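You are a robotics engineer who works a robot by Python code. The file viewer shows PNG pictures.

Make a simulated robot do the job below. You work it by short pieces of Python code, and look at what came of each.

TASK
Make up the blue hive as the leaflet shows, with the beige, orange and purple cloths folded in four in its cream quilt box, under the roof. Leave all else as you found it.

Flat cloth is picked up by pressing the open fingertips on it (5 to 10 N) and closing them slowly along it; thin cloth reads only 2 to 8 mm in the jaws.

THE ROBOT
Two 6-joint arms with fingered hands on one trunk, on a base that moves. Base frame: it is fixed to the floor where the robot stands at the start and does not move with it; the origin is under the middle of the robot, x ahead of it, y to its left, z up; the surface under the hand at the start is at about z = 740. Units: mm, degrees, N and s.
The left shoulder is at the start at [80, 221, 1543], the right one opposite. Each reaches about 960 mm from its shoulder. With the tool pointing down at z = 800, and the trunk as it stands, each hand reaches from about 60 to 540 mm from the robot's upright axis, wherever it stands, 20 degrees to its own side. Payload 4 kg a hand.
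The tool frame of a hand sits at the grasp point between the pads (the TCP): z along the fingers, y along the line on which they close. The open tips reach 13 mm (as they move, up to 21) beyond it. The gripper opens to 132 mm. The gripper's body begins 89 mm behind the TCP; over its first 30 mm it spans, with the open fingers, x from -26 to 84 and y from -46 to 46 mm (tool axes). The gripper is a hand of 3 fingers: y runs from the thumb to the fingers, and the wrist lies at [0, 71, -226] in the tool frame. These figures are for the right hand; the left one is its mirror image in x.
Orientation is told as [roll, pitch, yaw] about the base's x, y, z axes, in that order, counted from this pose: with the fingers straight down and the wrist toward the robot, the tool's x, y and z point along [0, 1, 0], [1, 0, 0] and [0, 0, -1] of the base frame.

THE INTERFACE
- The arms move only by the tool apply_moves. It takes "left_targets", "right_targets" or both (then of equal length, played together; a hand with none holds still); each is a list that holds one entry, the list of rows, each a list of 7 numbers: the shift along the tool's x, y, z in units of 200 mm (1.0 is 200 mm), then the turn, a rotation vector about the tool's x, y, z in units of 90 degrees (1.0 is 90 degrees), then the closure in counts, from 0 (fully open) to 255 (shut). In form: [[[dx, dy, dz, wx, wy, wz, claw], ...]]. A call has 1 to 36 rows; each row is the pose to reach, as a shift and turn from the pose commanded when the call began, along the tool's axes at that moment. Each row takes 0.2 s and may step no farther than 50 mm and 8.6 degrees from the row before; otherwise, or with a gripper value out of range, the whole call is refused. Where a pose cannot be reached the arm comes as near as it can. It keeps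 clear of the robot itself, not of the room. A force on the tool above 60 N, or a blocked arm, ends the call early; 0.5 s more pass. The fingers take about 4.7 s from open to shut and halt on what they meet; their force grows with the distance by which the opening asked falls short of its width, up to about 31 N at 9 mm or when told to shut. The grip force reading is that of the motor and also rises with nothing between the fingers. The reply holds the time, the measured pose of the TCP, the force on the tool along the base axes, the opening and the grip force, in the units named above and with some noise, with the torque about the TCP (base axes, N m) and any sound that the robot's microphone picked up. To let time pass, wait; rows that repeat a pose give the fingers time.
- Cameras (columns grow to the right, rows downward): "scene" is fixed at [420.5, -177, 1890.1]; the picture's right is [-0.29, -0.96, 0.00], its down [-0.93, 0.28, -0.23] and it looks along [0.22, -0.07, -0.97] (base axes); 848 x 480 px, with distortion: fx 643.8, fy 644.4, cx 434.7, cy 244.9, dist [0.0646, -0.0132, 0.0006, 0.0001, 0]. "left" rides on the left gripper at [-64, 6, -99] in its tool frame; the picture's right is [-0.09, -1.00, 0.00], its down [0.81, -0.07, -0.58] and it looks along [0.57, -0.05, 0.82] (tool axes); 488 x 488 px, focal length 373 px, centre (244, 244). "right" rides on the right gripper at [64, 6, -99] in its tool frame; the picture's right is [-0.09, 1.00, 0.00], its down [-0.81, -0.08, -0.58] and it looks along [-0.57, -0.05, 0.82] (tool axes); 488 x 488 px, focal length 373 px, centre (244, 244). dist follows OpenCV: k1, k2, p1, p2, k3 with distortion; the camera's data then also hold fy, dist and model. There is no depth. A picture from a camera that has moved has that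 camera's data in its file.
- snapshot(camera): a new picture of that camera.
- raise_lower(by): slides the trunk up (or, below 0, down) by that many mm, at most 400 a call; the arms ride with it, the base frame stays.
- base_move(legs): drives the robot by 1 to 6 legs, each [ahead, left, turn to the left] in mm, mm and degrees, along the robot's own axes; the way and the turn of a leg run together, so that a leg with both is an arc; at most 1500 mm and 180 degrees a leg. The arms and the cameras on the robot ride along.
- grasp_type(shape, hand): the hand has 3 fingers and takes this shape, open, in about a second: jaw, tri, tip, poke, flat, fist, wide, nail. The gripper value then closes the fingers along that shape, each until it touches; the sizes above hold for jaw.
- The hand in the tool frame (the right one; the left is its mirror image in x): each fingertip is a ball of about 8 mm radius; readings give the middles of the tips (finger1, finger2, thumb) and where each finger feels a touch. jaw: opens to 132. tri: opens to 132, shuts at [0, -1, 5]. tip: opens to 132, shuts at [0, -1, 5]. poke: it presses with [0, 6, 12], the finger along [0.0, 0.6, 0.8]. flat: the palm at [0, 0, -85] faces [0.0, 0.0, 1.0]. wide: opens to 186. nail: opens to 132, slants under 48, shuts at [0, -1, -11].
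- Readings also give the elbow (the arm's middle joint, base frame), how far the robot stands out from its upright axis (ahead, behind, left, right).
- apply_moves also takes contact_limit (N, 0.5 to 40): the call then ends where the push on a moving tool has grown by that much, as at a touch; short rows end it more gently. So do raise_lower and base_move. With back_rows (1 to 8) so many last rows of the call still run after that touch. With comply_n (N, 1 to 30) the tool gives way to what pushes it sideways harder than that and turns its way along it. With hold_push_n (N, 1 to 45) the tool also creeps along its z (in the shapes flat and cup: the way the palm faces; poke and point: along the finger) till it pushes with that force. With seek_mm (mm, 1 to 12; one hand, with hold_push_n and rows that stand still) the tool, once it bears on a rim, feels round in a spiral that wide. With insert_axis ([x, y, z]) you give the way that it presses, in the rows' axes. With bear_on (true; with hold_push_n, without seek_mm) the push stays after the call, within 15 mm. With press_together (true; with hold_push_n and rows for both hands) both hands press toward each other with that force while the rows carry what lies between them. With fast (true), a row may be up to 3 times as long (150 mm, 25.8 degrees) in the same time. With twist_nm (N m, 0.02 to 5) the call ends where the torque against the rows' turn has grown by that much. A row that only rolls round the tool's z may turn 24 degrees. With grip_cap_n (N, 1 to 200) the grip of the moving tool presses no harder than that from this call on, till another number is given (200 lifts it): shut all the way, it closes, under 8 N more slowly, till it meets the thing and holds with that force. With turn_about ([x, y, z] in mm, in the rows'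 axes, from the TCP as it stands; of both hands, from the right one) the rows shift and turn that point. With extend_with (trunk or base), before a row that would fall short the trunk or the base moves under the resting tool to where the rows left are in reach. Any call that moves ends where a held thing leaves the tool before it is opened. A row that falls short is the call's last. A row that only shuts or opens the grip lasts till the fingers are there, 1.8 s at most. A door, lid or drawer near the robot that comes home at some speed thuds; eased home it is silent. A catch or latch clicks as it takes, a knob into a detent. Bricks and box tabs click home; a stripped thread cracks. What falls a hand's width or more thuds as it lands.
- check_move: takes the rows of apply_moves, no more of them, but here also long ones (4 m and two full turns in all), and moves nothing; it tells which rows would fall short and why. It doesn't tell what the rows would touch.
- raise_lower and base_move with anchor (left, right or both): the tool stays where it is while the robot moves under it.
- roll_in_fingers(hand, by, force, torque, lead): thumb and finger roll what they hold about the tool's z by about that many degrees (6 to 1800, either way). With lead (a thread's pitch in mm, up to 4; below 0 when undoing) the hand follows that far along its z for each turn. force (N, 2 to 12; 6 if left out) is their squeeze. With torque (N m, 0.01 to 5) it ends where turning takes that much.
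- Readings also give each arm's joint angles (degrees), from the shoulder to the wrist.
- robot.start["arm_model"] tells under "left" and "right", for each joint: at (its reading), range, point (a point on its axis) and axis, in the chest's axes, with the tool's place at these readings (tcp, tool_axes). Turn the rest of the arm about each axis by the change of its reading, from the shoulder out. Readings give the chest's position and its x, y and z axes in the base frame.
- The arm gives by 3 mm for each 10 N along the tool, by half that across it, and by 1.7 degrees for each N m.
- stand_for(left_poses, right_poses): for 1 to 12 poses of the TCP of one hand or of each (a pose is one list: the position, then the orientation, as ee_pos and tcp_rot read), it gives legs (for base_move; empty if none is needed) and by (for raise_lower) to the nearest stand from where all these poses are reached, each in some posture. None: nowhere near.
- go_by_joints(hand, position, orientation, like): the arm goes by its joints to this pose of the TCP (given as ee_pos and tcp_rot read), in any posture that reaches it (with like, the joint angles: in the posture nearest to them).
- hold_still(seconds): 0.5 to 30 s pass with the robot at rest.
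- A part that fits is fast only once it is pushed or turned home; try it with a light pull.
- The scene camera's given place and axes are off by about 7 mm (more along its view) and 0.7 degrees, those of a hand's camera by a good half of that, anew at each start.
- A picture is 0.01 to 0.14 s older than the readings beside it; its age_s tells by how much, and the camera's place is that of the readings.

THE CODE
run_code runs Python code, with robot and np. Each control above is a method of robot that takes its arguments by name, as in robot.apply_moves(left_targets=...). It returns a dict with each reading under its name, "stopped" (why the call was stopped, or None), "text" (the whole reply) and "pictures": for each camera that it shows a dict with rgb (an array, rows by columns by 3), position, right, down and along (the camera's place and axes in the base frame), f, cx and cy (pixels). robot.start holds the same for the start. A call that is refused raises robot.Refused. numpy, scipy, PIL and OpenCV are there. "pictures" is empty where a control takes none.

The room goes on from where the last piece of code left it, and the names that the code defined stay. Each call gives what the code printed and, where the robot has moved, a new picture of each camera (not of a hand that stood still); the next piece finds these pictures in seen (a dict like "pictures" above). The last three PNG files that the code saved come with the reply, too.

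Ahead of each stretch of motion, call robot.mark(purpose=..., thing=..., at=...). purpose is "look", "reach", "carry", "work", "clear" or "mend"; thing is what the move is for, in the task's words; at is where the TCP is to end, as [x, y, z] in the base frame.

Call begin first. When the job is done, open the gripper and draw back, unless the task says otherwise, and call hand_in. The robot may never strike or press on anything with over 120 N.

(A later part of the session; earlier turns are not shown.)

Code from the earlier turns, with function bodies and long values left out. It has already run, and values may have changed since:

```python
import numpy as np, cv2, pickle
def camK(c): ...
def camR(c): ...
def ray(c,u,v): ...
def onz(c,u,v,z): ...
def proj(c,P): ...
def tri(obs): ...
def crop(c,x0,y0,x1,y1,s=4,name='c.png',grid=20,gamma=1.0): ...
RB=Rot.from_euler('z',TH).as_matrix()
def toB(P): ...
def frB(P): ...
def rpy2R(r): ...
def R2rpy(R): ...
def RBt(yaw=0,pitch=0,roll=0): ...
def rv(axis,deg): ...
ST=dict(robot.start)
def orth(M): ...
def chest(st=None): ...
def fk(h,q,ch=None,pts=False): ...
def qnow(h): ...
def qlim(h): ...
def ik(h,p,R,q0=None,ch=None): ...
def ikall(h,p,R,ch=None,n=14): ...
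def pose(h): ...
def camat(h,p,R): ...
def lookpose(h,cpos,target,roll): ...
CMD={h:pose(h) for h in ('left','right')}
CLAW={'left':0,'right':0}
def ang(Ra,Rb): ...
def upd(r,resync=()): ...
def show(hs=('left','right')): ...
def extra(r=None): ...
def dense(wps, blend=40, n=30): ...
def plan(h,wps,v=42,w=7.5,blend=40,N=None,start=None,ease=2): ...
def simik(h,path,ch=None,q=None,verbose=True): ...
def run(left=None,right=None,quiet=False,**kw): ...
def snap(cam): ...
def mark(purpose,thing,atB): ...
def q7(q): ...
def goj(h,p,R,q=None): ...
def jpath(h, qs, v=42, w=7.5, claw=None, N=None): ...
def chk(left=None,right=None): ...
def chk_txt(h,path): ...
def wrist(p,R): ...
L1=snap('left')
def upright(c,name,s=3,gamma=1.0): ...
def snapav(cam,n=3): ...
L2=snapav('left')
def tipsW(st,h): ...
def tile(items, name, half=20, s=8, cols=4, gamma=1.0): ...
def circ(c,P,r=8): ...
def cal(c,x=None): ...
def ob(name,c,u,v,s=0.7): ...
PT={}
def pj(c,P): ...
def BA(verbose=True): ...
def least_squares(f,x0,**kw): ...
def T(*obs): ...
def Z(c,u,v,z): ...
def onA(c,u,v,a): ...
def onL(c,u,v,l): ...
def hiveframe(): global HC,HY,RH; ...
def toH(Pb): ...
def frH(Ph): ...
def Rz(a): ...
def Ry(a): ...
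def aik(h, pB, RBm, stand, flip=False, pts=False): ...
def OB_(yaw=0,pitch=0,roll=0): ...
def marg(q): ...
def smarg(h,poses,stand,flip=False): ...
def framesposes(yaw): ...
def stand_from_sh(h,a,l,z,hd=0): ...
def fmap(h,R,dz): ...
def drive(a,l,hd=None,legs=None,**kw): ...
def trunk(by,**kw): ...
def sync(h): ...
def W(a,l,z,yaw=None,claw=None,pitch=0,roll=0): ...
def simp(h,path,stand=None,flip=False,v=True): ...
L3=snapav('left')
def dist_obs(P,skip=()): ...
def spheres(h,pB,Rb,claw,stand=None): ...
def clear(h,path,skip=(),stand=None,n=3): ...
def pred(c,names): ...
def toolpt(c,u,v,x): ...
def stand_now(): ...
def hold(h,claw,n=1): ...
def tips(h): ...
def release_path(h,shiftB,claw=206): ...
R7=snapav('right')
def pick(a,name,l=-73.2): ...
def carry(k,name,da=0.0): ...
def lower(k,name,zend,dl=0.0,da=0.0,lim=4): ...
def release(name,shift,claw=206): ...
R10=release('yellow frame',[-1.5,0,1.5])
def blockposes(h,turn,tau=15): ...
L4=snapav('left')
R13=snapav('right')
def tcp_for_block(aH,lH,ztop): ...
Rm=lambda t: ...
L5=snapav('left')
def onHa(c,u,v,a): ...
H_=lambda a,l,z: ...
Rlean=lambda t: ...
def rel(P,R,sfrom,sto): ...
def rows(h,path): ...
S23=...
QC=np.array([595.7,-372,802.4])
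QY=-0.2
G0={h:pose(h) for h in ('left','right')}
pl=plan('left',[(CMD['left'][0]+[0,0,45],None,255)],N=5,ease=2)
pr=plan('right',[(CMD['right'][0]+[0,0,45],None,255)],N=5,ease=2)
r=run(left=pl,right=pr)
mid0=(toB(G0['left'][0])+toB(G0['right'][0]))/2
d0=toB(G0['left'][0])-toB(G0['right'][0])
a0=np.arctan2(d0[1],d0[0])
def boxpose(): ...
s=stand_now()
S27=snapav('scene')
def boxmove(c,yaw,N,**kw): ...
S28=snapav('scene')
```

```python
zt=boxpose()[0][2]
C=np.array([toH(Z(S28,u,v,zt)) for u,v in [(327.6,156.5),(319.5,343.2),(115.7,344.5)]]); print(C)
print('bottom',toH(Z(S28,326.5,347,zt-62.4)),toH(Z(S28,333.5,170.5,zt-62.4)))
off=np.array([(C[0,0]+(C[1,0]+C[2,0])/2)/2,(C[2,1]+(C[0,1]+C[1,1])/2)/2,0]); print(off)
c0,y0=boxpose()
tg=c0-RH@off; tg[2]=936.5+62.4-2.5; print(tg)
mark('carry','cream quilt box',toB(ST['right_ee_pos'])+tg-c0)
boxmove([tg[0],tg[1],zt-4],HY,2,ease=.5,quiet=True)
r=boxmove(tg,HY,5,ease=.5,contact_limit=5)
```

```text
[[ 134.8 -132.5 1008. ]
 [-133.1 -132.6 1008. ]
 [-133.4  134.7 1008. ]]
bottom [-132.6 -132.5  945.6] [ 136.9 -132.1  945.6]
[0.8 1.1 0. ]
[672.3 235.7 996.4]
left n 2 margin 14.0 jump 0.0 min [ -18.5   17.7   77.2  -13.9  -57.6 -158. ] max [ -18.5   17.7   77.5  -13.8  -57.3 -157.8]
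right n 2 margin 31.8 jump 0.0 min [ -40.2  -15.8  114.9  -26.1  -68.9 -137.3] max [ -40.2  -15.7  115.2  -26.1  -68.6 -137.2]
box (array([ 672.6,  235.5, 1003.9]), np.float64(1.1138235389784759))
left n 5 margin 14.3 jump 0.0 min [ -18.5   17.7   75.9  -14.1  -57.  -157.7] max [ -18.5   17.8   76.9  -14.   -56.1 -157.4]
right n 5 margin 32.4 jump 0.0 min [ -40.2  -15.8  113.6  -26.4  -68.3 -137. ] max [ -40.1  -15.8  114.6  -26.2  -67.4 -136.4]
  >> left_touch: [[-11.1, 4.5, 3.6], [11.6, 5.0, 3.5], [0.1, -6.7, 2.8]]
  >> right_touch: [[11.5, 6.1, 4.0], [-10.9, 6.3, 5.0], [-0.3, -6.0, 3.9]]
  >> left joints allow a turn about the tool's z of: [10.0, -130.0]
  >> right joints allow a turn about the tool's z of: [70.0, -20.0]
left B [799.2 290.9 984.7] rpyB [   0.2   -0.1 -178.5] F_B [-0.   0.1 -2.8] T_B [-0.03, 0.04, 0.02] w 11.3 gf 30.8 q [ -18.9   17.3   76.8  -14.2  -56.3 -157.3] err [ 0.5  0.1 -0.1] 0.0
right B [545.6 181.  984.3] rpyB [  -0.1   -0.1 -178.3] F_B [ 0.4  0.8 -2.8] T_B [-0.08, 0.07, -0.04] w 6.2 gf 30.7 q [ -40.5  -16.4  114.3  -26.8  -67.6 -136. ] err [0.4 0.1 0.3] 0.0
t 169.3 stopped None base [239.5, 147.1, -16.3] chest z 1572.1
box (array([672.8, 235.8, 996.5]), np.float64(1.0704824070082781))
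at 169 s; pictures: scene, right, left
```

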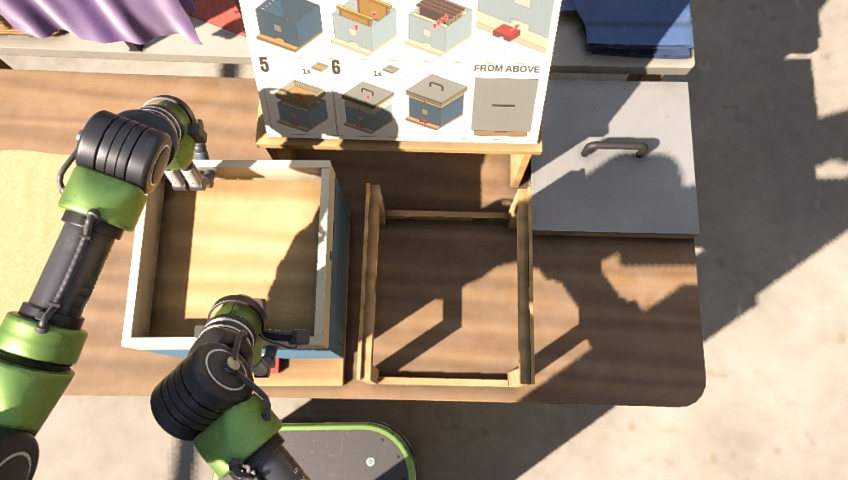

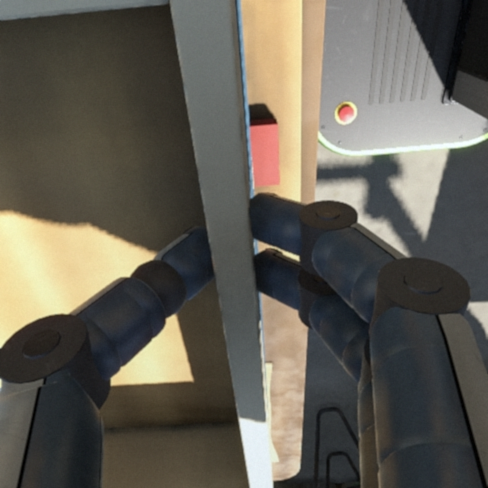

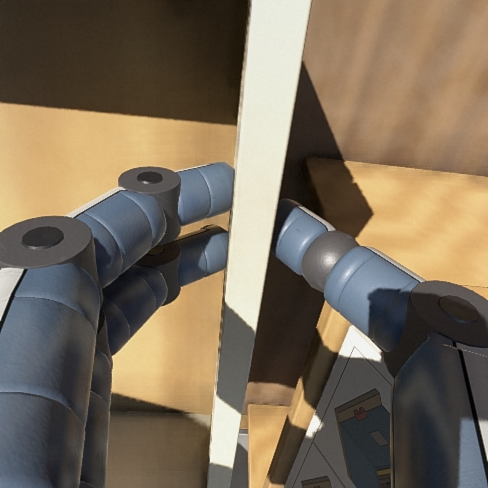

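```python
c0,y0=boxpose()
r=boxmove([c0[0],c0[1]-0.3,c0[2]-14],HY,9,ease=.5,contact_limit=5)
S29=snapav('scene'); crop(S29,100,140,370,400,5,'a.png',gamma=1.0)
```

```text
left n 9 margin 14.7 jump 0.0 min [ -18.6   17.8   73.2  -14.6  -55.8 -157.3] max [ -18.5   18.    75.5  -14.2  -53.7 -156.6]
right n 9 margin 33.6 jump 0.0 min [ -40.2  -15.8  111.4  -26.8  -67.2 -136.4] max [ -40.1  -15.8  113.4  -26.4  -65.3 -135.5]
resync left
resync right
  >> left_touch: [[-11.2, 3.7, 4.9], [11.9, 4.9, 3.5], [0.5, -7.1, 2.9]]
  >> right_touch: [[11.5, 6.2, 4.9], [-11.3, 5.0, 4.9], [-0.3, -6.1, 4.1]]
  >> left joints allow a turn about the tool's z of: [10.0, -130.0]
  >> right joints allow a turn about the tool's z of: [70.0, -20.0]
  >> stopped in row 7 (right hand): the force on the tool changed by as much as was asked; the commanded pose now lies on the row's line, as far along as the tool got
left B [799.  290.7 978.9] rpyB [   0.2   -0.1 -178.5] F_B [-0.2  0.8 -0.8] T_B [-0.08, 0.05, 0.02] w 11.5 gf 31.2 q [ -18.9   17.4   75.7  -14.4  -55.3 -157. ] err [0. 0. 0.] 0.0
right B [545.6 180.4 979.3] rpyB [  -0.1   -0.1 -178.3] F_B [ 0.7  0.7 -2.8] T_B [-0.05, 0.1, -0.02] w 6.5 gf 31.4 q [ -40.3  -16.5  113.5  -26.8  -66.8 -135.7] err [0. 0. 0.] 0.0
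t 171.1 stopped stopped in row 7 (right hand): the force on the tool changed by as much as was asked; the commanded pose now lies on the row's line, as far along as the tool got base [239.5, 147.1, -16.3] chest z 1572.0
box (array([672.7, 235.4, 991.1]), np.float64(1.1323523396079371))
at 171 s; pictures: scene, right, left, a.png
```

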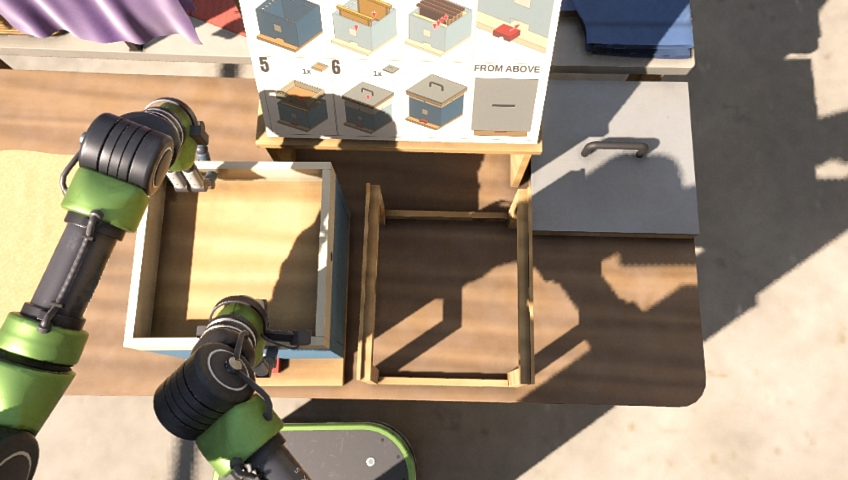

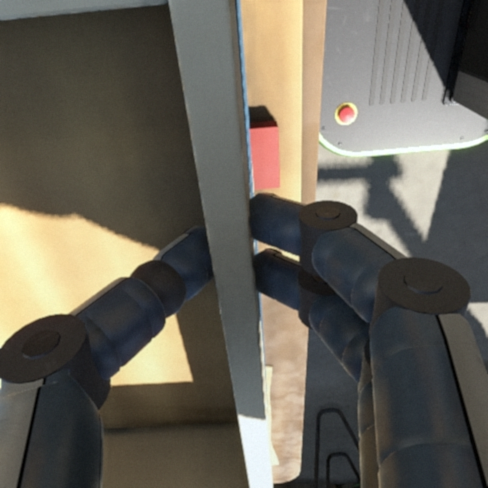

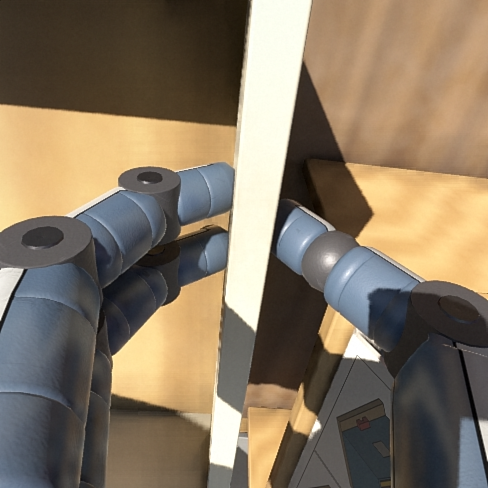

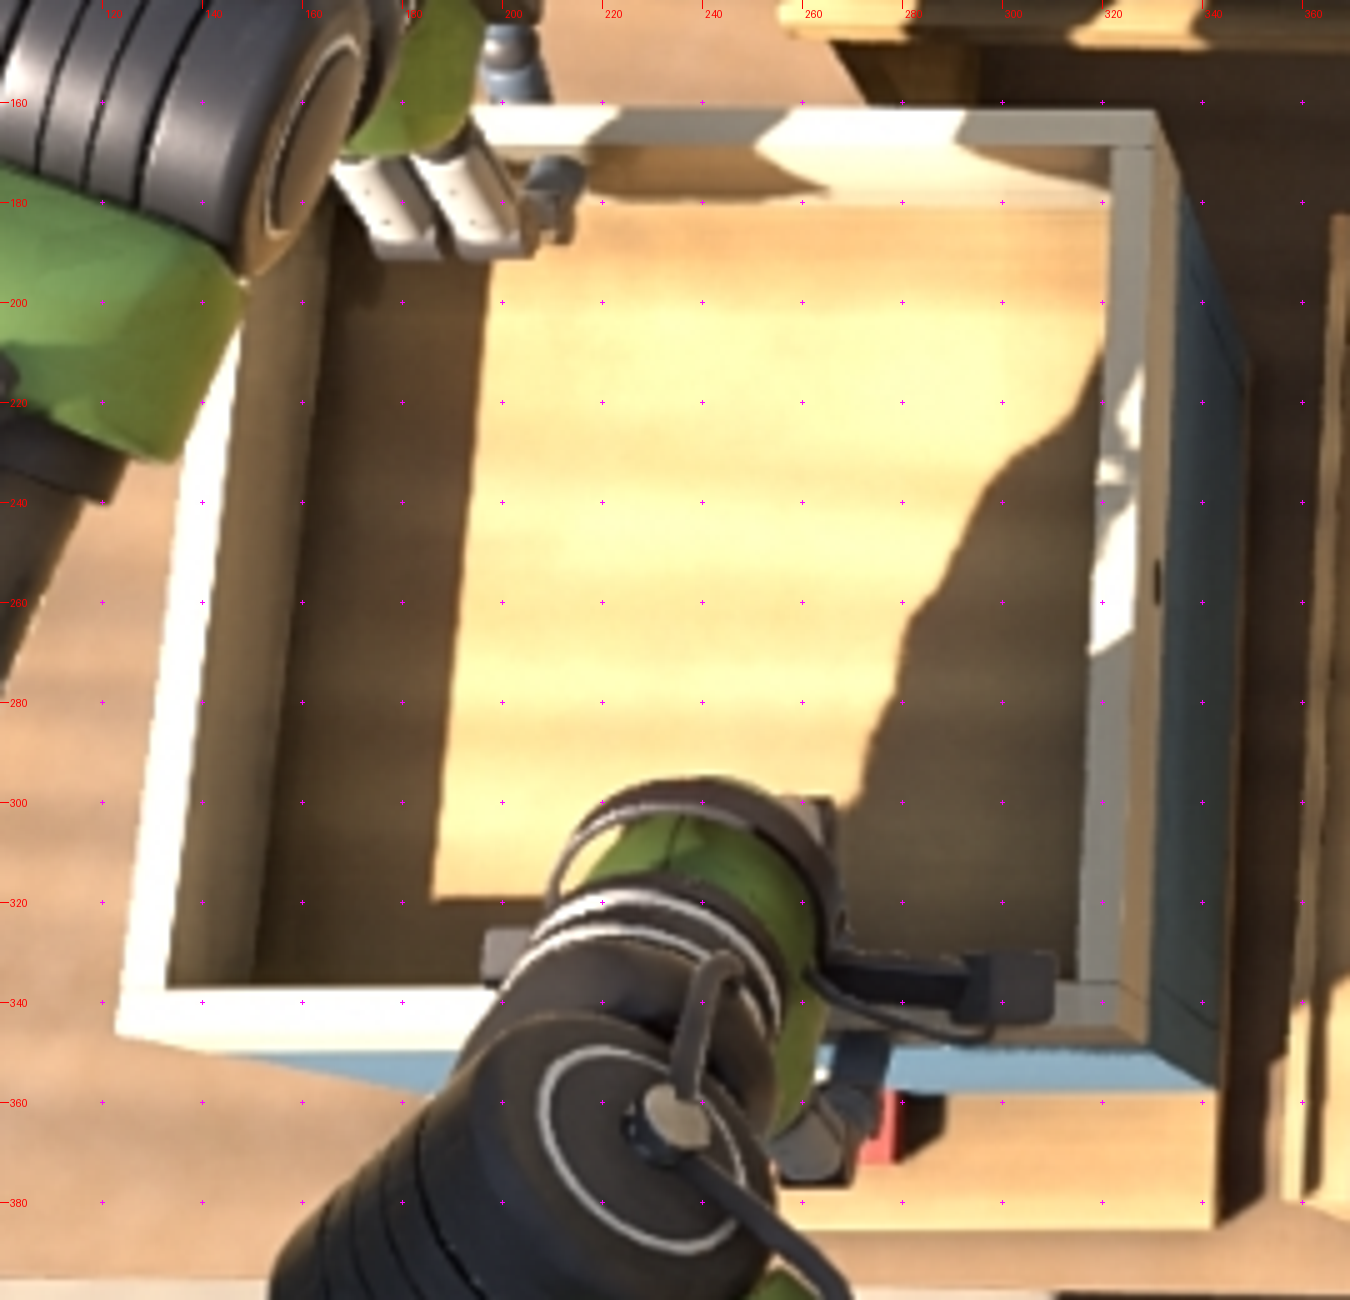

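```python
mark('clear','cream quilt box',toB(ST['right_ee_pos'])+[0,0,60])
out={}
for h in ('left','right'):
    p,R=CMD[h]; pa=[(p,R,195)]*2; pa+=plan(h,[(p+[0,0,60],R,190)],start=pa[-1],N=4); out[h]=pa
run(**out)
S30=snapav('scene')
crop(L4,340,40,488,300,5,'a.png',gamma=.8); crop(L5,330,100,488,340,5,'b.png',gamma=.8); crop(L3,0,100,488,400,3,'c.png',gamma=.8)
```

```text
>> left joints allow a turn about the tool's z of: [10.0, -100.0]
  >> right joints allow a turn about the tool's z of: [60.0, -20.0]
left B [ 799.   290.7 1038.6] rpyB [   0.2    0.  -178.6] F_B [ 0.2 -0.  -0.7] T_B [0.02, -0.0, -0.01] w 32.9 gf 0.1 q [ -18.9   17.6   85.3  -13.1  -64.8 -159.7] err [ 0.   0.  -0.3] 0.1
right B [ 545.1  180.3 1039.1] rpyB [  -0.1    0.  -178.3] F_B [ 0.4  0.6 -0.5] T_B [-0.08, 0.07, -0.03] w 31.4 gf 0.1 q [ -40.5  -15.6  122.8  -25.4  -75.9 -140.3] err [-0.5 -0.2 -0.2] 0.1
t 173.7 stopped None base [239.5, 147.1, -16.3] chest z 1572.1
at 174 s; pictures: scene, right, left, a.png, b.png, c.png
```

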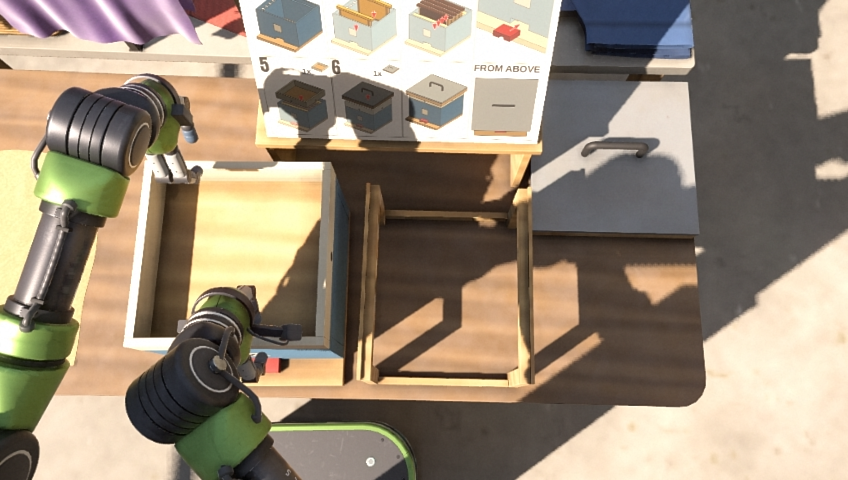

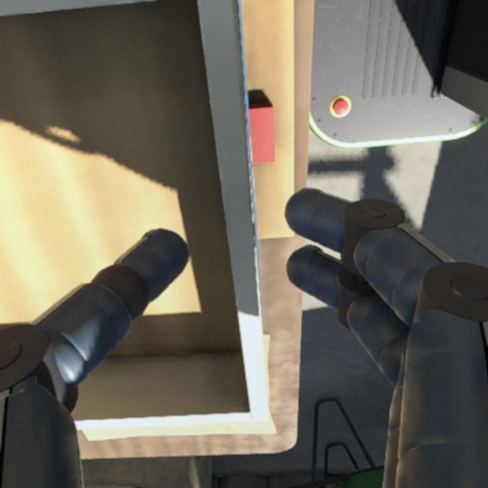

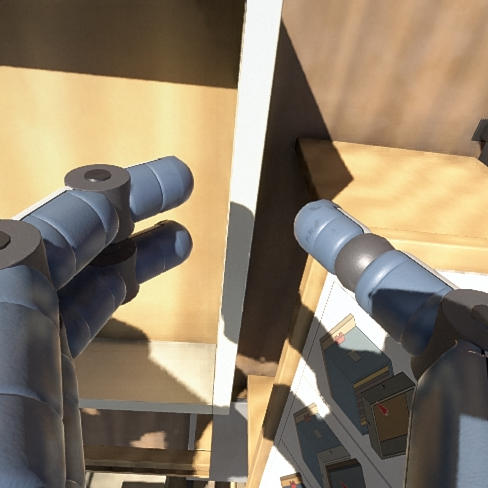

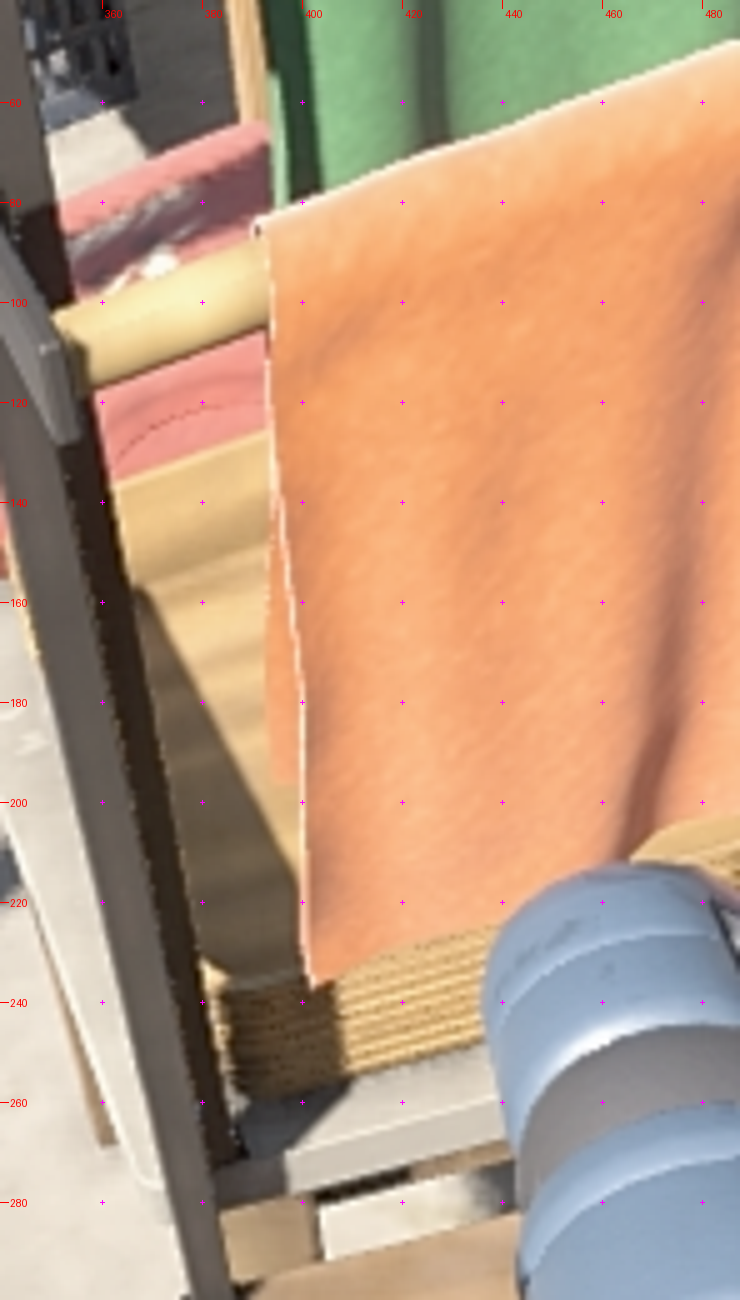

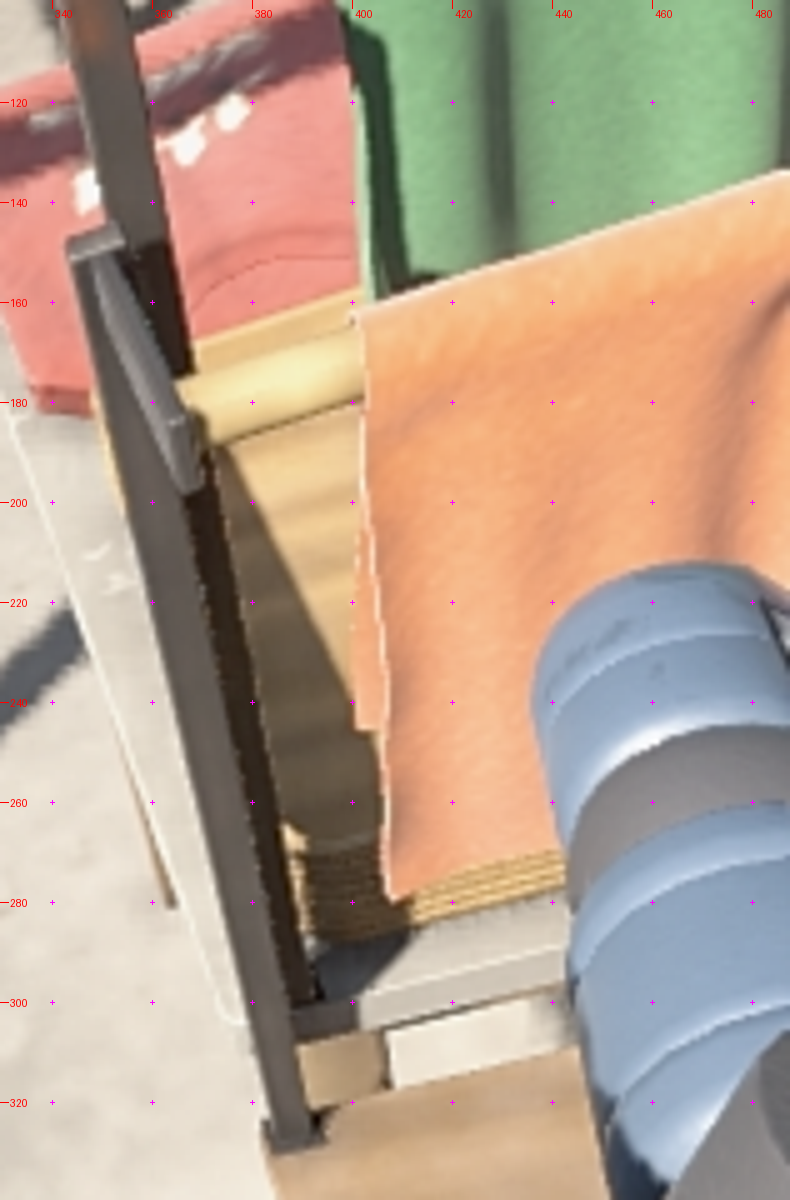

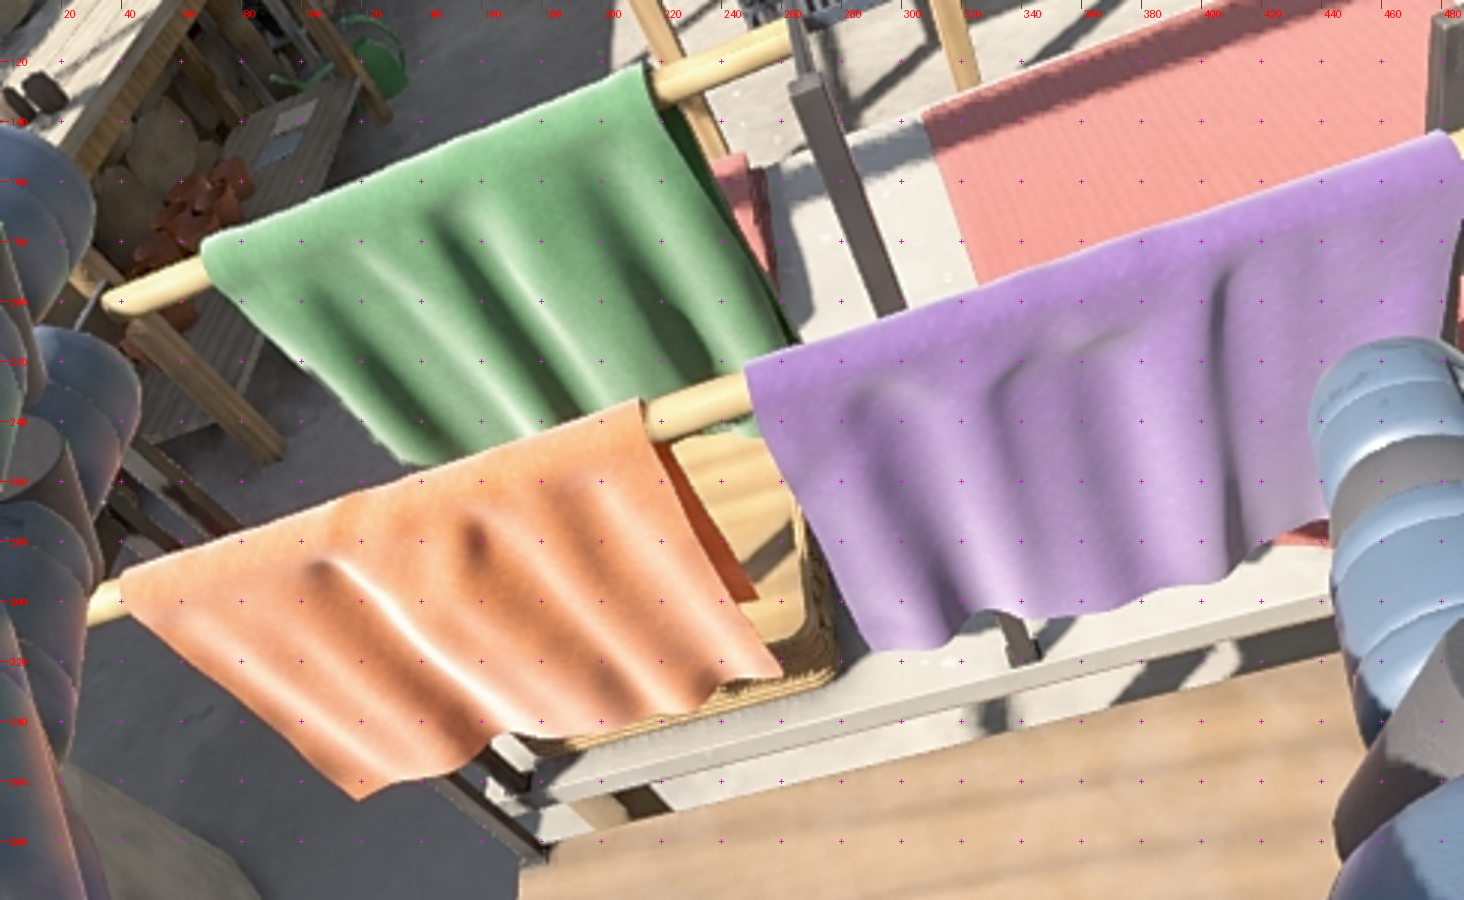

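```python
print('orange front L',T((L2,140,288),(L3,119,366),(L4,402,237),(L5,407.5,279)))
print('orange back L',T((L4,393.5,196),(L5,400.5,245)))
print('orange top L',T((L2,80,212),(L3,40,292),(L4,393,86),(L5,401.5,165)))
print('orange front R',T((L2,261,247),(L3,260,325)),'back R',T((L2,254,225),(L3,252,299)),'top R',T((L2,223,157),(L3,212.5,232.5)))
print('purple front L',T((L2,287,239),(L3,291,316)),'top L',T((L2,251.5,145),(L3,248,221)),'front R',toB(PT['purFR']),'back R',onL(L1,140,387,297))
print('rod L',T((L2,64,224),(L4,354,109.5),(L5,368,182)),'rod mid',T((L2,227,162),(L3,216,239.5)),'rod R',T((L2,457,76),(L1,70,319)))
print('rod edges',onA(L4,390,88.5,1000),onA(L4,392,106,1000))
def outline(c,pts,z=742): return np.array([Z(c,u,v,z)[:2] for u,v in pts])
print('right edge',outline(S23,[(104.5,154.5),(103,190),(99,230),(94,260),(87,290),(81,320),(78,345),(75,364)]).tolist())
print('left edge',outline(L2,[(208,377),(209,400),(211.5,420),(211.5,450),(210,485)]).tolist(),outline(R13,[(0,268),(100,263),(250,260),(330,259)]).tolist(),outline(R10,[(192,452),(300,448),(380,447)]).tolist(),outline(R7,[(93,451),(200,446),(298,444)]).tolist())
print('back edge',outline(S23,[(104.5,154.5),(60,154),(30,150),(0,151)]).tolist(),outline(L2,[(300,352),(260,359),(235,369),(208,377)]).tolist())
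print('front edge',outline(S23,[(75,364),(40,362),(0,362)]).tolist(),outline(R13,[(351,0),(344,80),(336,150),(338,195)]).tolist())
```

```text
orange front L (array([ 987.8,  884.1, 1006. ]), [1.1, 0.6, 1.1, 0.5])
orange back L (array([1015. ,  881.1, 1055.4]), [0.1, 0.1])
orange top L (array([1000.3,  870.9, 1213.1]), [0.9, 1.3, 1.4, 0.9])
orange front R (array([ 989.2,  615.3, 1013.5]), [0.2, 0.2]) back R (array([1017.9,  614.5, 1046.2]), [0.1, 0.1]) top R (array([1010.9,  606.3, 1207.9]), [0.3, 0.3])
purple front L (array([ 994.4,  564.8, 1007.6]), [0.2, 0.2]) top L (array([1003.4,  556.2, 1213.7]), [0.1, 0.1]) front R [ 986.8  303.3 1002.6] back R [ 999.7  297.  1062.5]
rod L (array([ 997.9,  911.2, 1204.7]), [0.2, 0.7, 0.6]) rod mid (array([ 999.8,  602.3, 1204.1]), [1.2, 1.2]) rod R (array([1001.4,  260.8, 1200.9]), [0.8, 0.8])
rod edges [1000.   873.4 1210.4] [1000.   873.5 1191. ]
right edge [[908.6054823912314, 560.9045098918604], [839.5566553736696, 554.1567881791937], [763.842880746564, 550.5494253880837], [708.5238774173827, 551.1879091595617], [654.4791184987789, 555.0633778250304], [601.7962018388376, 557.0384496514263], [558.9315105151832, 555.2387377204334], [526.9361619467512, 555.0219225554381]]
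left edge [[901.631362632897, 855.7374423794856], [846.7309715961442, 852.3431587053028], [802.1309404159426, 845.7235087732693], [742.7684690430874, 845.1833162327673], [681.2937956463268, 847.8295399824402]] [[802.868648798829, 841.990185359266], [718.175854198845, 841.7430578874965], [594.17430185244, 846.0089321683892], [528.4629681722122, 848.8922679234097]] [[895.4276703063573, 857.2232982097397], [699.5241476647631, 855.3823442424657], [556.1227768866644, 861.1090090855358]] [[898.7658320466745, 854.5727577538652], [698.3993416210898, 851.280560289904], [519.0484365082933, 857.7094102863173]]
back edge [[908.6054823912314, 560.9045098918604], [907.0798557557863, 640.1501413955245], [913.1966661489499, 694.1867309154342], [909.5140267832347, 746.2666994762046]] [[908.3314611139687, 628.7251545738592], [914.8817408232125, 723.5270183632789], [905.2930152954226, 786.4272247182602], [901.631362632897, 855.7374423794856]]
front edge [[526.9361619467512, 555.0219225554381], [529.8051733581356, 612.8775503365034], [529.3144612626069, 677.7457259039164]] [[530.3349497429359, 670.1131334184815], [530.2188628865919, 711.0609300370651], [531.3634683824043, 755.4364035553984], [527.0284122873704, 789.9427998015766]]
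at 174 s; pictures: none, as the robot has not moved
```

```python
def mm(h,p,R,st): return round(marg(aik(h,np.array(p,float),R,st)))
print('first pinch, by chest z')
for yaw in (0,10,20,30,150,160,170,-170,-180):
    print(yaw,[(z,mm('left',(712,824,753),OB_(yaw),(180,700,0,z))) for z in (1200,1300,1350,1400,1425,1450,1475,1500,1550)])
print('second pinch far left hand yaw 90 / near right hand yaw -90')
for a in (860,790,720,650,580):
    print(a,[(z,mm('left',(a,700,753),OB_(90),(180,700,0,z))) for z in (1150,1200,1250,1300,1350,1400,1450,1500)])
print('lifted/box')
for a in (750,600):
    print(a,[(z,mm('left',(a,700,zz),OB_(90),(180,700,0,z))) for z in (1400,1480,1570) for zz in (955,1160)])
print('rail')
for pitch in (60,75,90,105):
    print(pitch,[(z,mm('left',(1000,824,1201),OB_(0,-pitch),(180,700,0,z))) for z in (1300,1400,1480,1570)],aik('left',np.array([1000,824,1201.]),OB_(0,-pitch),(180,700,0,1480)))
```

```text
first pinch, by chest z
0 [(1200, -37), (1300, -22), (1350, -13), (1400, -4), (1425, 2), (1450, 9), (1475, -99), (1500, -99), (1550, -99)]
10 [(1200, -35), (1300, -20), (1350, -12), (1400, -2), (1425, 3), (1450, 10), (1475, -99), (1500, -99), (1550, -99)]
20 [(1200, -31), (1300, -17), (1350, -10), (1400, -1), (1425, 5), (1450, 11), (1475, 1), (1500, -99), (1550, -99)]
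30 [(1200, -27), (1300, -14), (1350, -6), (1400, 2), (1425, 7), (1450, 13), (1475, 7), (1500, -99), (1550, -99)]
150 [(1200, 10), (1300, 14), (1350, 16), (1400, 19), (1425, 21), (1450, 23), (1475, 25), (1500, 29), (1550, 19)]
160 [(1200, 0), (1300, 2), (1350, 3), (1400, 4), (1425, 5), (1450, 6), (1475, 7), (1500, 9), (1550, 14)]
170 [(1200, -6), (1300, -5), (1350, -5), (1400, -4), (1425, -4), (1450, -4), (1475, -4), (1500, -3), (1550, -1)]
-170 [(1200, 14), (1300, 19), (1350, 22), (1400, 25), (1425, 27), (1450, 30), (1475, 33), (1500, 31), (1550, 21)]
-180 [(1200, 4), (1300, 7), (1350, 9), (1400, 11), (1425, 12), (1450, 14), (1475, 16), (1500, 18), (1550, 16)]
second pinch far left hand yaw 90 / near right hand yaw -90
860 [(1150, 18), (1200, 24), (1250, 30), (1300, 22), (1350, 2), (1400, -99), (1450, -99), (1500, -99)]
790 [(1150, 13), (1200, 18), (1250, 24), (1300, 31), (1350, 38), (1400, 24), (1450, -99), (1500, -99)]
720 [(1150, 10), (1200, 15), (1250, 21), (1300, 28), (1350, 34), (1400, 41), (1450, 33), (1500, 12)]
650 [(1150, 8), (1200, 14), (1250, 20), (1300, 27), (1350, 34), (1400, 40), (1450, 47), (1500, 36)]
580 [(1150, 7), (1200, 14), (1250, 22), (1300, 28), (1350, 35), (1400, 42), (1450, 49), (1500, 49)]
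lifted/box
750 [(1400, 16), (1400, -5), (1480, 26), (1480, 3), (1570, 38), (1570, 12)]
600 [(1400, 14), (1400, -13), (1480, 25), (1480, -3), (1570, 37), (1570, 9)]
rail
60 [(1300, -6), (1400, 3), (1480, 12), (1570, 24)] [  -9.6   41.    81.7   -3.3 -103.     8.3]
75 [(1300, 7), (1400, 18), (1480, 28), (1570, 41)] [-10.3  32.2  89.1  -5.9 -86.7   8.8]
90 [(1300, 25), (1400, 37), (1480, 48), (1570, 48)] [-10.8  25.2  90.6  -9.  -66.6  10.6]
105 [(1300, 46), (1400, 51), (1480, 39), (1570, 25)] [-11.   21.1  86.5 -14.4 -43.9  15.2]
at 174 s; pictures: none, as the robot has not moved
```

```python
print('base front',Z(S27,330,423,250),stand_now())
mark('reach','beige cloth',(716,575,755))
drive(178,699,0)
st=stand_now()
PSI=15
PL=np.array([710.5,823,753.]); PR=np.array([716.5,575,753.])
for z in (1430,1440,1450,1460,1470):
    s2=(st[0],st[1],st[2],z); print(z,aik('left',PL,OB_(PSI),s2),aik('right',PR,OB_(-PSI),s2))
```

```text
base front [422.  188.2 250. ] (np.float64(176.03256721621653), np.float64(212.48511806749852), np.float64(1.3999999999999986), np.float64(1572.1))
left B [ 800.8  778.  1038.6] rpyB [  0.2   0.  180. ] F_B [ 0.1 -0.4 -0.4] T_B [0.07, 0.0, 0.02] w 32.9 gf 0.2 q [ -18.9   17.6   85.2  -13.1  -64.8 -159.7] err [ 0.   0.  -0.3] 0.1
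right B [ 544.2  674.5 1038.8] rpyB [   0.     0.  -179.7] F_B [ 0.4  0.1 -0.1] T_B [-0.01, 0.04, 0.01] w 31.4 gf 0.0 q [ -40.6  -15.6  122.7  -25.5  -75.9 -140.2] err [-0.5 -0.1 -0.2] 0.1
t 177.3 stopped None base [389.1, 627.9, -17.3] chest z 1572.2
stand [ 175.9  715.9    0.4 1572.2]
1430 [ -10.9   28.9   43.2   17.  -108.5   25.6] [  -6.3   28.3   44.2   14.6 -109.8   22. ]
1440 [ -10.9   30.3   39.    16.7 -105.8   24.7] [  -6.3   29.6   40.2   14.4 -107.2   21.3]
1450 [ -10.9   32.    34.    16.5 -102.7   23.8] [  -6.3   31.2   35.4   14.2 -104.2   20.5]
1460 [-10.9  34.6  27.4  16.3 -98.8  22.6] [  -6.3   33.5   29.4   14.  -100.5   19.5]
1470 None [ -6.3  37.8  19.1  13.8 -94.8  18.1]
at 177 s; pictures: scene, right, left
```

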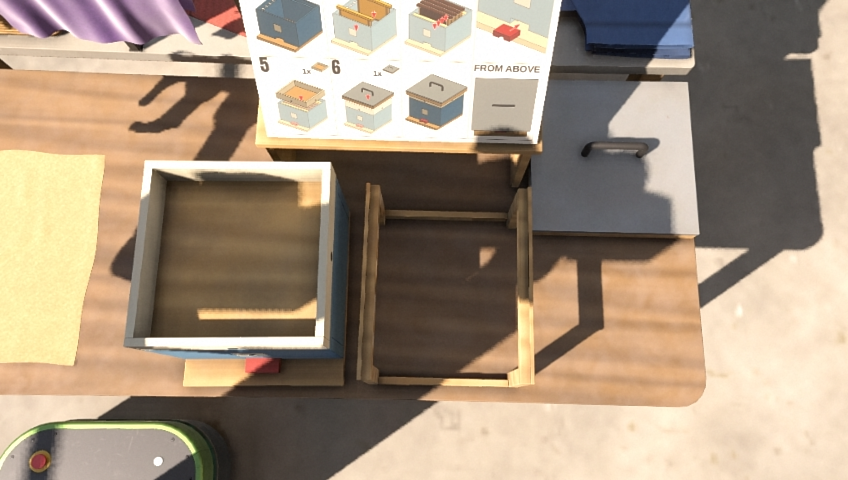

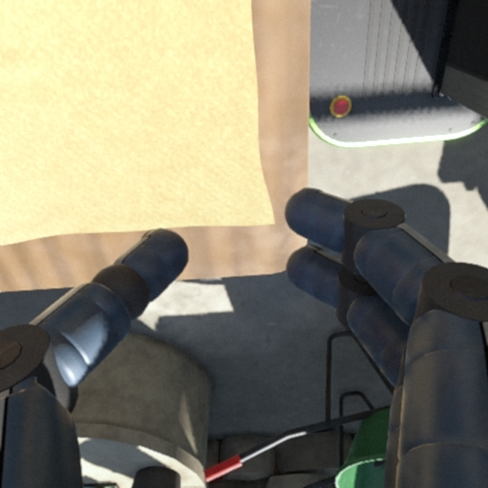

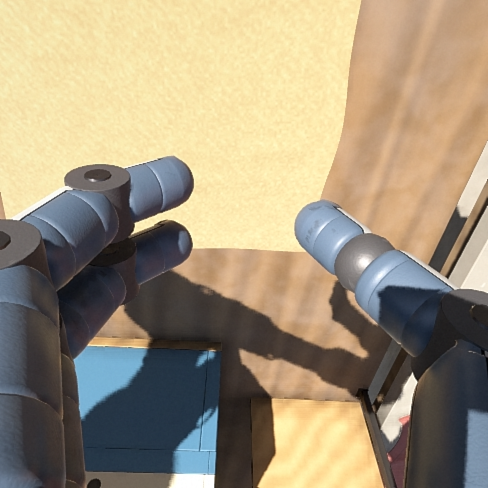

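```python
L13=snapav('left'); R31=snapav('right'); S31=snapav('scene')
print([Z(R31,u,v,742) for u,v in [(274,223),(100,233),(0,244)]],[Z(L13,u,v,742) for u,v in [(200,248),(290,251)]])
sync('left'); sync('right')
dzT=1572.2-1446
qL=aik('left',PL+[0,0,dzT+32],OB_(PSI,-8),st); qR=aik('right',PR+[0,0,dzT+32],OB_(-PSI,-8),st); print(qL,qR)
pl=jpath('left',[qL],claw=160,w=8.2,v=46); pr=jpath('right',[qR],claw=160,w=8.2,v=46); N=max(len(pl),len(pr))
pl=jpath('left',[qL],claw=160,N=N); pr=jpath('right',[qR],claw=160,N=N)
simp('left',pl); simp('right',pr); clear('left',pl); clear('right',pr); chk(left=pl,right=pr)
def mutual(pl,pr,stand=None):
    best=(1e9,)
    for i,(a,b) in enumerate(zip(pl,pr)):
        A=spheres('left',toB(a[0]),RB.T@a[1],a[2],stand); B_=spheres('right',toB(b[0]),RB.T@b[1],b[2],stand)
        for p,r,n in A:
            for p2,r2,n2 in B_:
                d=np.linalg.norm(p-p2)-r-r2
                if d<best[0]: best=(d,i,n,n2)
    print('mutual',round(best[0]),best[1:]); return best[0]
mutual(pl,pr); print([toB(p).round().tolist() for p,R,c in pl[::3]],[toB(p).round().tolist() for p,R,c in pr[::3]])
```

```text
[array([517.9, 850.5, 742. ]), array([738.2, 846.7, 742. ]), array([871.7, 852.3, 742. ])] [array([766.1, 553.1, 742. ]), array([884.1, 558.6, 742. ])]
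[ -12.5   20.6   60.6   14.8 -109.7   28.5] [  -7.7   19.9   61.6   12.8 -110.9   24.5]
left n 28 margin 5.3 jump 8.0 min [ -19.    18.5   60.5  -12.9 -109.7 -157.9] max [-12.5  20.7  83.6  14.9 -64.9  28.3]
right n 28 margin 3.9 jump 7.0 min [ -39.5  -14.8   62.   -25.  -111.1 -139.1] max [ -7.6  19.8 121.7  12.8 -76.2  24.8]
left clear [(('rod', 'palm'), 144, 0), (('bench', 'tip'), 151, 27), (('rod', 'fing'), 155, 0)]
right clear [(('bench', 'tip'), 152, 27), (('rod', 'wrist'), 166, 27), (('hive', 'fing'), 170, 27)]
every row is in reach
mutual 22 (22, 'cam', 'cam')
[[799.0, 776.0, 1037.0], [780.0, 748.0, 1022.0], [770.0, 724.0, 1012.0], [769.0, 708.0, 1005.0], [774.0, 705.0, 995.0], [779.0, 714.0, 981.0], [777.0, 735.0, 961.0], [764.0, 764.0, 940.0], [736.0, 798.0, 921.0], [712.0, 822.0, 912.0]] [[545.0, 677.0, 1037.0], [553.0, 701.0, 1013.0], [573.0, 722.0, 994.0], [603.0, 733.0, 980.0], [638.0, 730.0, 967.0], [673.0, 714.0, 953.0], [701.0, 685.0, 938.0], [718.0, 647.0, 925.0], [721.0, 604.0, 916.0], [717.0, 574.0, 913.0]]
at 177 s; pictures: scene
```

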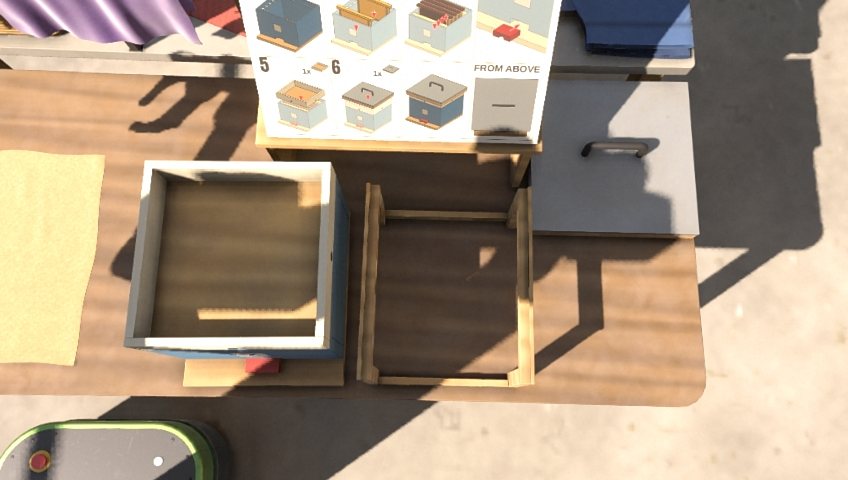

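```python
def midq(h,q,t,dq): return qnow(h)*(1-t)+q*t+np.array(dq)
ml=midq('left',qL,.62,[5,0,0,0,0,0]); mr=midq('right',qR,.62,[9,0,0,0,0,0])
pl=jpath('left',[ml,qL],claw=160,w=8.2,v=46); pr=jpath('right',[mr,qR],claw=160,w=8.2,v=46); N=max(len(pl),len(pr))
pl=jpath('left',[ml,qL],claw=160,N=N); pr=jpath('right',[mr,qR],claw=160,N=N)
ok=simp('left',pl)>0 and simp('right',pr)>0 and clear('right',pr)>40 and mutual(pl,pr)>45
t=robot.check_move(left_targets=[rows('left',pl)],right_targets=[rows('right',pr)])['text']; print(t[:100])
if ok and t.startswith('every'):
    run(left=pl,right=pr); trunk(1446-ST['chest position'][2])
    L14=snapav('left'); R32=snapav('right'); S32=snapav('scene')
```

```text
left n 28 margin 5.3 jump 8.0 min [ -18.9   18.5   60.5  -12.8 -109.7 -157.9] max [-10.2  20.7  83.7  14.9 -64.8  28.3]
right n 28 margin 3.9 jump 7.0 min [ -39.4  -14.8   62.   -24.9 -111.1 -139.2] max [ -7.6  19.8 121.7  12.8 -76.1  24.8]
right clear [(('bench', 'tip'), 151, 25), (('rod', 'wrist'), 166, 27), (('hive', 'fing'), 170, 27)]
mutual 56 (24, 'cam', 'cam')
every row is in reach
left fingertips at the last pose, as now bent (base frame): [[952.0, 552.0, 91
  >> left joints allow a turn about the tool's z of: [200.0, -140.0]
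  >> right joints allow a turn about the tool's z of: [140.0, -200.0]
left B [711.6 820.9 911.9] rpyB [ 0.  -8.2 14.5] F_B [ 0.3  0.5 -0.2] T_B [-0.05, 0.04, 0.0] w 47.5 gf 0.1 q [ -12.5   19.4   62.7   14.7 -110.3   28.4] err [-0.2 -0.9 -0.1] 0.4
right B [716.5 573.3 912.4] rpyB [ -0.   -8.2 -15.3] F_B [-0.3  0.5  0.1] T_B [-0.07, -0.02, 0.0] w 46.8 gf 0.1 q [  -7.9   18.9   63.6   13.  -111.5   25.1] err [-0.2 -0.9 -0.2] 0.2
t 183.5 stopped None base [389.1, 627.9, -17.3] chest z 1572.1
left B [712.  821.1 786.9] rpyB [-0.1 -8.2 14.5] F_B [0.1 0.  0.1] T_B [0.01, 0.0, 0.01] w 47.5 gf 0.1 q [ -12.4   19.5   62.9   14.7 -110.5   28.4] err [-0.2 -0.9 -0.1] 0.4
right B [716.8 573.7 787.1] rpyB [ -0.   -8.2 -15.3] F_B [-0.3  0.3  0.7] T_B [-0.02, -0.03, 0.02] w 46.8 gf 0.1 q [  -7.9   18.9   63.7   13.  -111.6   25.1] err [-0.2 -0.9 -0.2] 0.2
t 185.5 stopped None base [389.1, 627.9, -17.3] chest z 1446.0
at 186 s; pictures: scene, right, left
```

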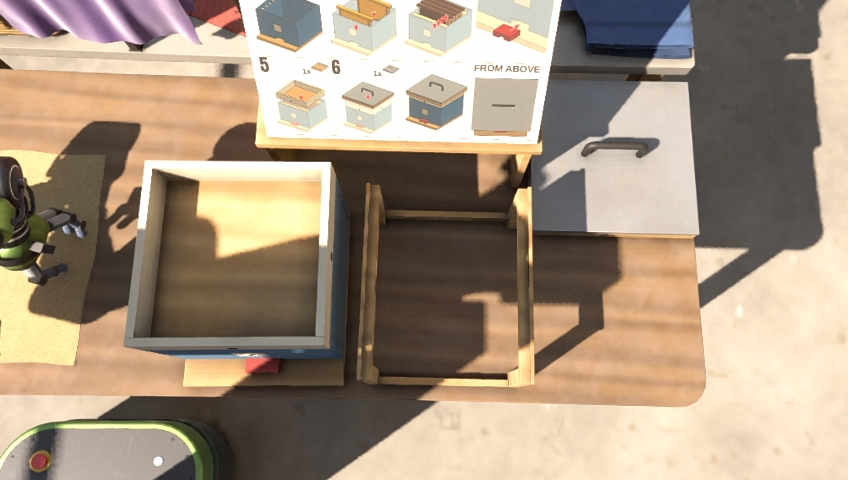

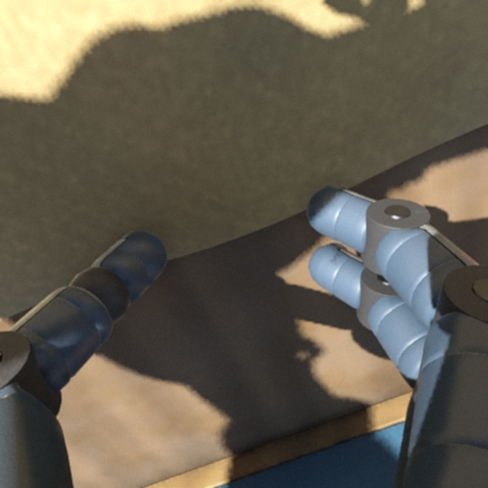

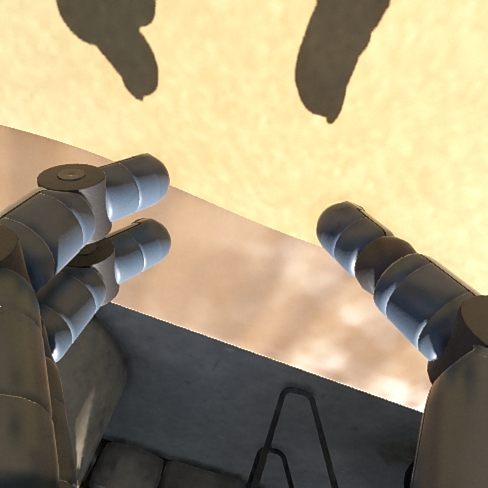

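```python
print([Z(R32,u,v,742) for u,v in [(170,260),(300,212),(487,123)]],[Z(L14,u,v,742) for u,v in [(0,125),(175,187),(310,243)]])
sync('left'); sync('right')
PL=np.array([711,819,757.]); PR=np.array([716.5,579,757.])
mark('reach','beige cloth',PR)
pl=plan('left',[W(*PL,PSI,160)],N=5); pr=plan('right',[W(*PR,-PSI,160)],N=5)
run(left=pl,right=pr,quiet=True)
r=run(left=hold('left',160,6),right=hold('right',160,6),hold_push_n=7); tips('left'); tips('right')
```

```text
[array([680.8, 554.5, 742. ]), array([745.1, 552.7, 742. ]), array([831.8, 559.9, 742. ])] [array([820.9, 844.3, 742. ]), array([742.8, 841.8, 742. ]), array([677.1, 843.8, 742. ])]
resync left
resync right
  >> left_mean force: [-0.08, 0.96, 6.41]
  >> right_mean force: [0.11, -0.05, 5.55]
  >> left joints allow a turn about the tool's z of: [200.0, -140.0]
  >> right joints allow a turn about the tool's z of: [150.0, -200.0]
left B [711.1 818.6 755. ] rpyB [ 0.  -0.2 15.5] F_B [-0.7  0.6  6.8] T_B [0.08, -0.08, 0.03] w 48.5 gf 0.0 q [ -11.    29.3   40.1   17.1 -105.4   25.6] err [0. 0. 0.] 0.0
right B [716.4 578.6 754.7] rpyB [ -0.1   0.  -15. ] F_B [0.6 0.3 5.2] T_B [-0.13, -0.06, 0.03] w 49.4 gf 0.0 q [  -7.1   29.3   40.2   14.6 -106.6   21.8] err [0. 0. 0.] 0.0
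t 188.9 stopped None base [389.1, 627.9, -17.3] chest z 1445.9
left tips [[-11.8, 31.9, 4.7], [12.1, 32.0, 6.0], [-0.1, -33.9, 4.1]] [[745.0, 815.8, 750.4], [738.7, 838.9, 749.1], [678.4, 809.5, 750.8]]
right tips [[11.9, 32.5, 4.9], [-12.1, 32.7, 4.9], [0.0, -33.5, 3.6]] [[750.9, 581.7, 749.8], [744.9, 558.4, 749.8], [684.0, 587.3, 751.1]]
at 189 s; pictures: scene, right, left
```

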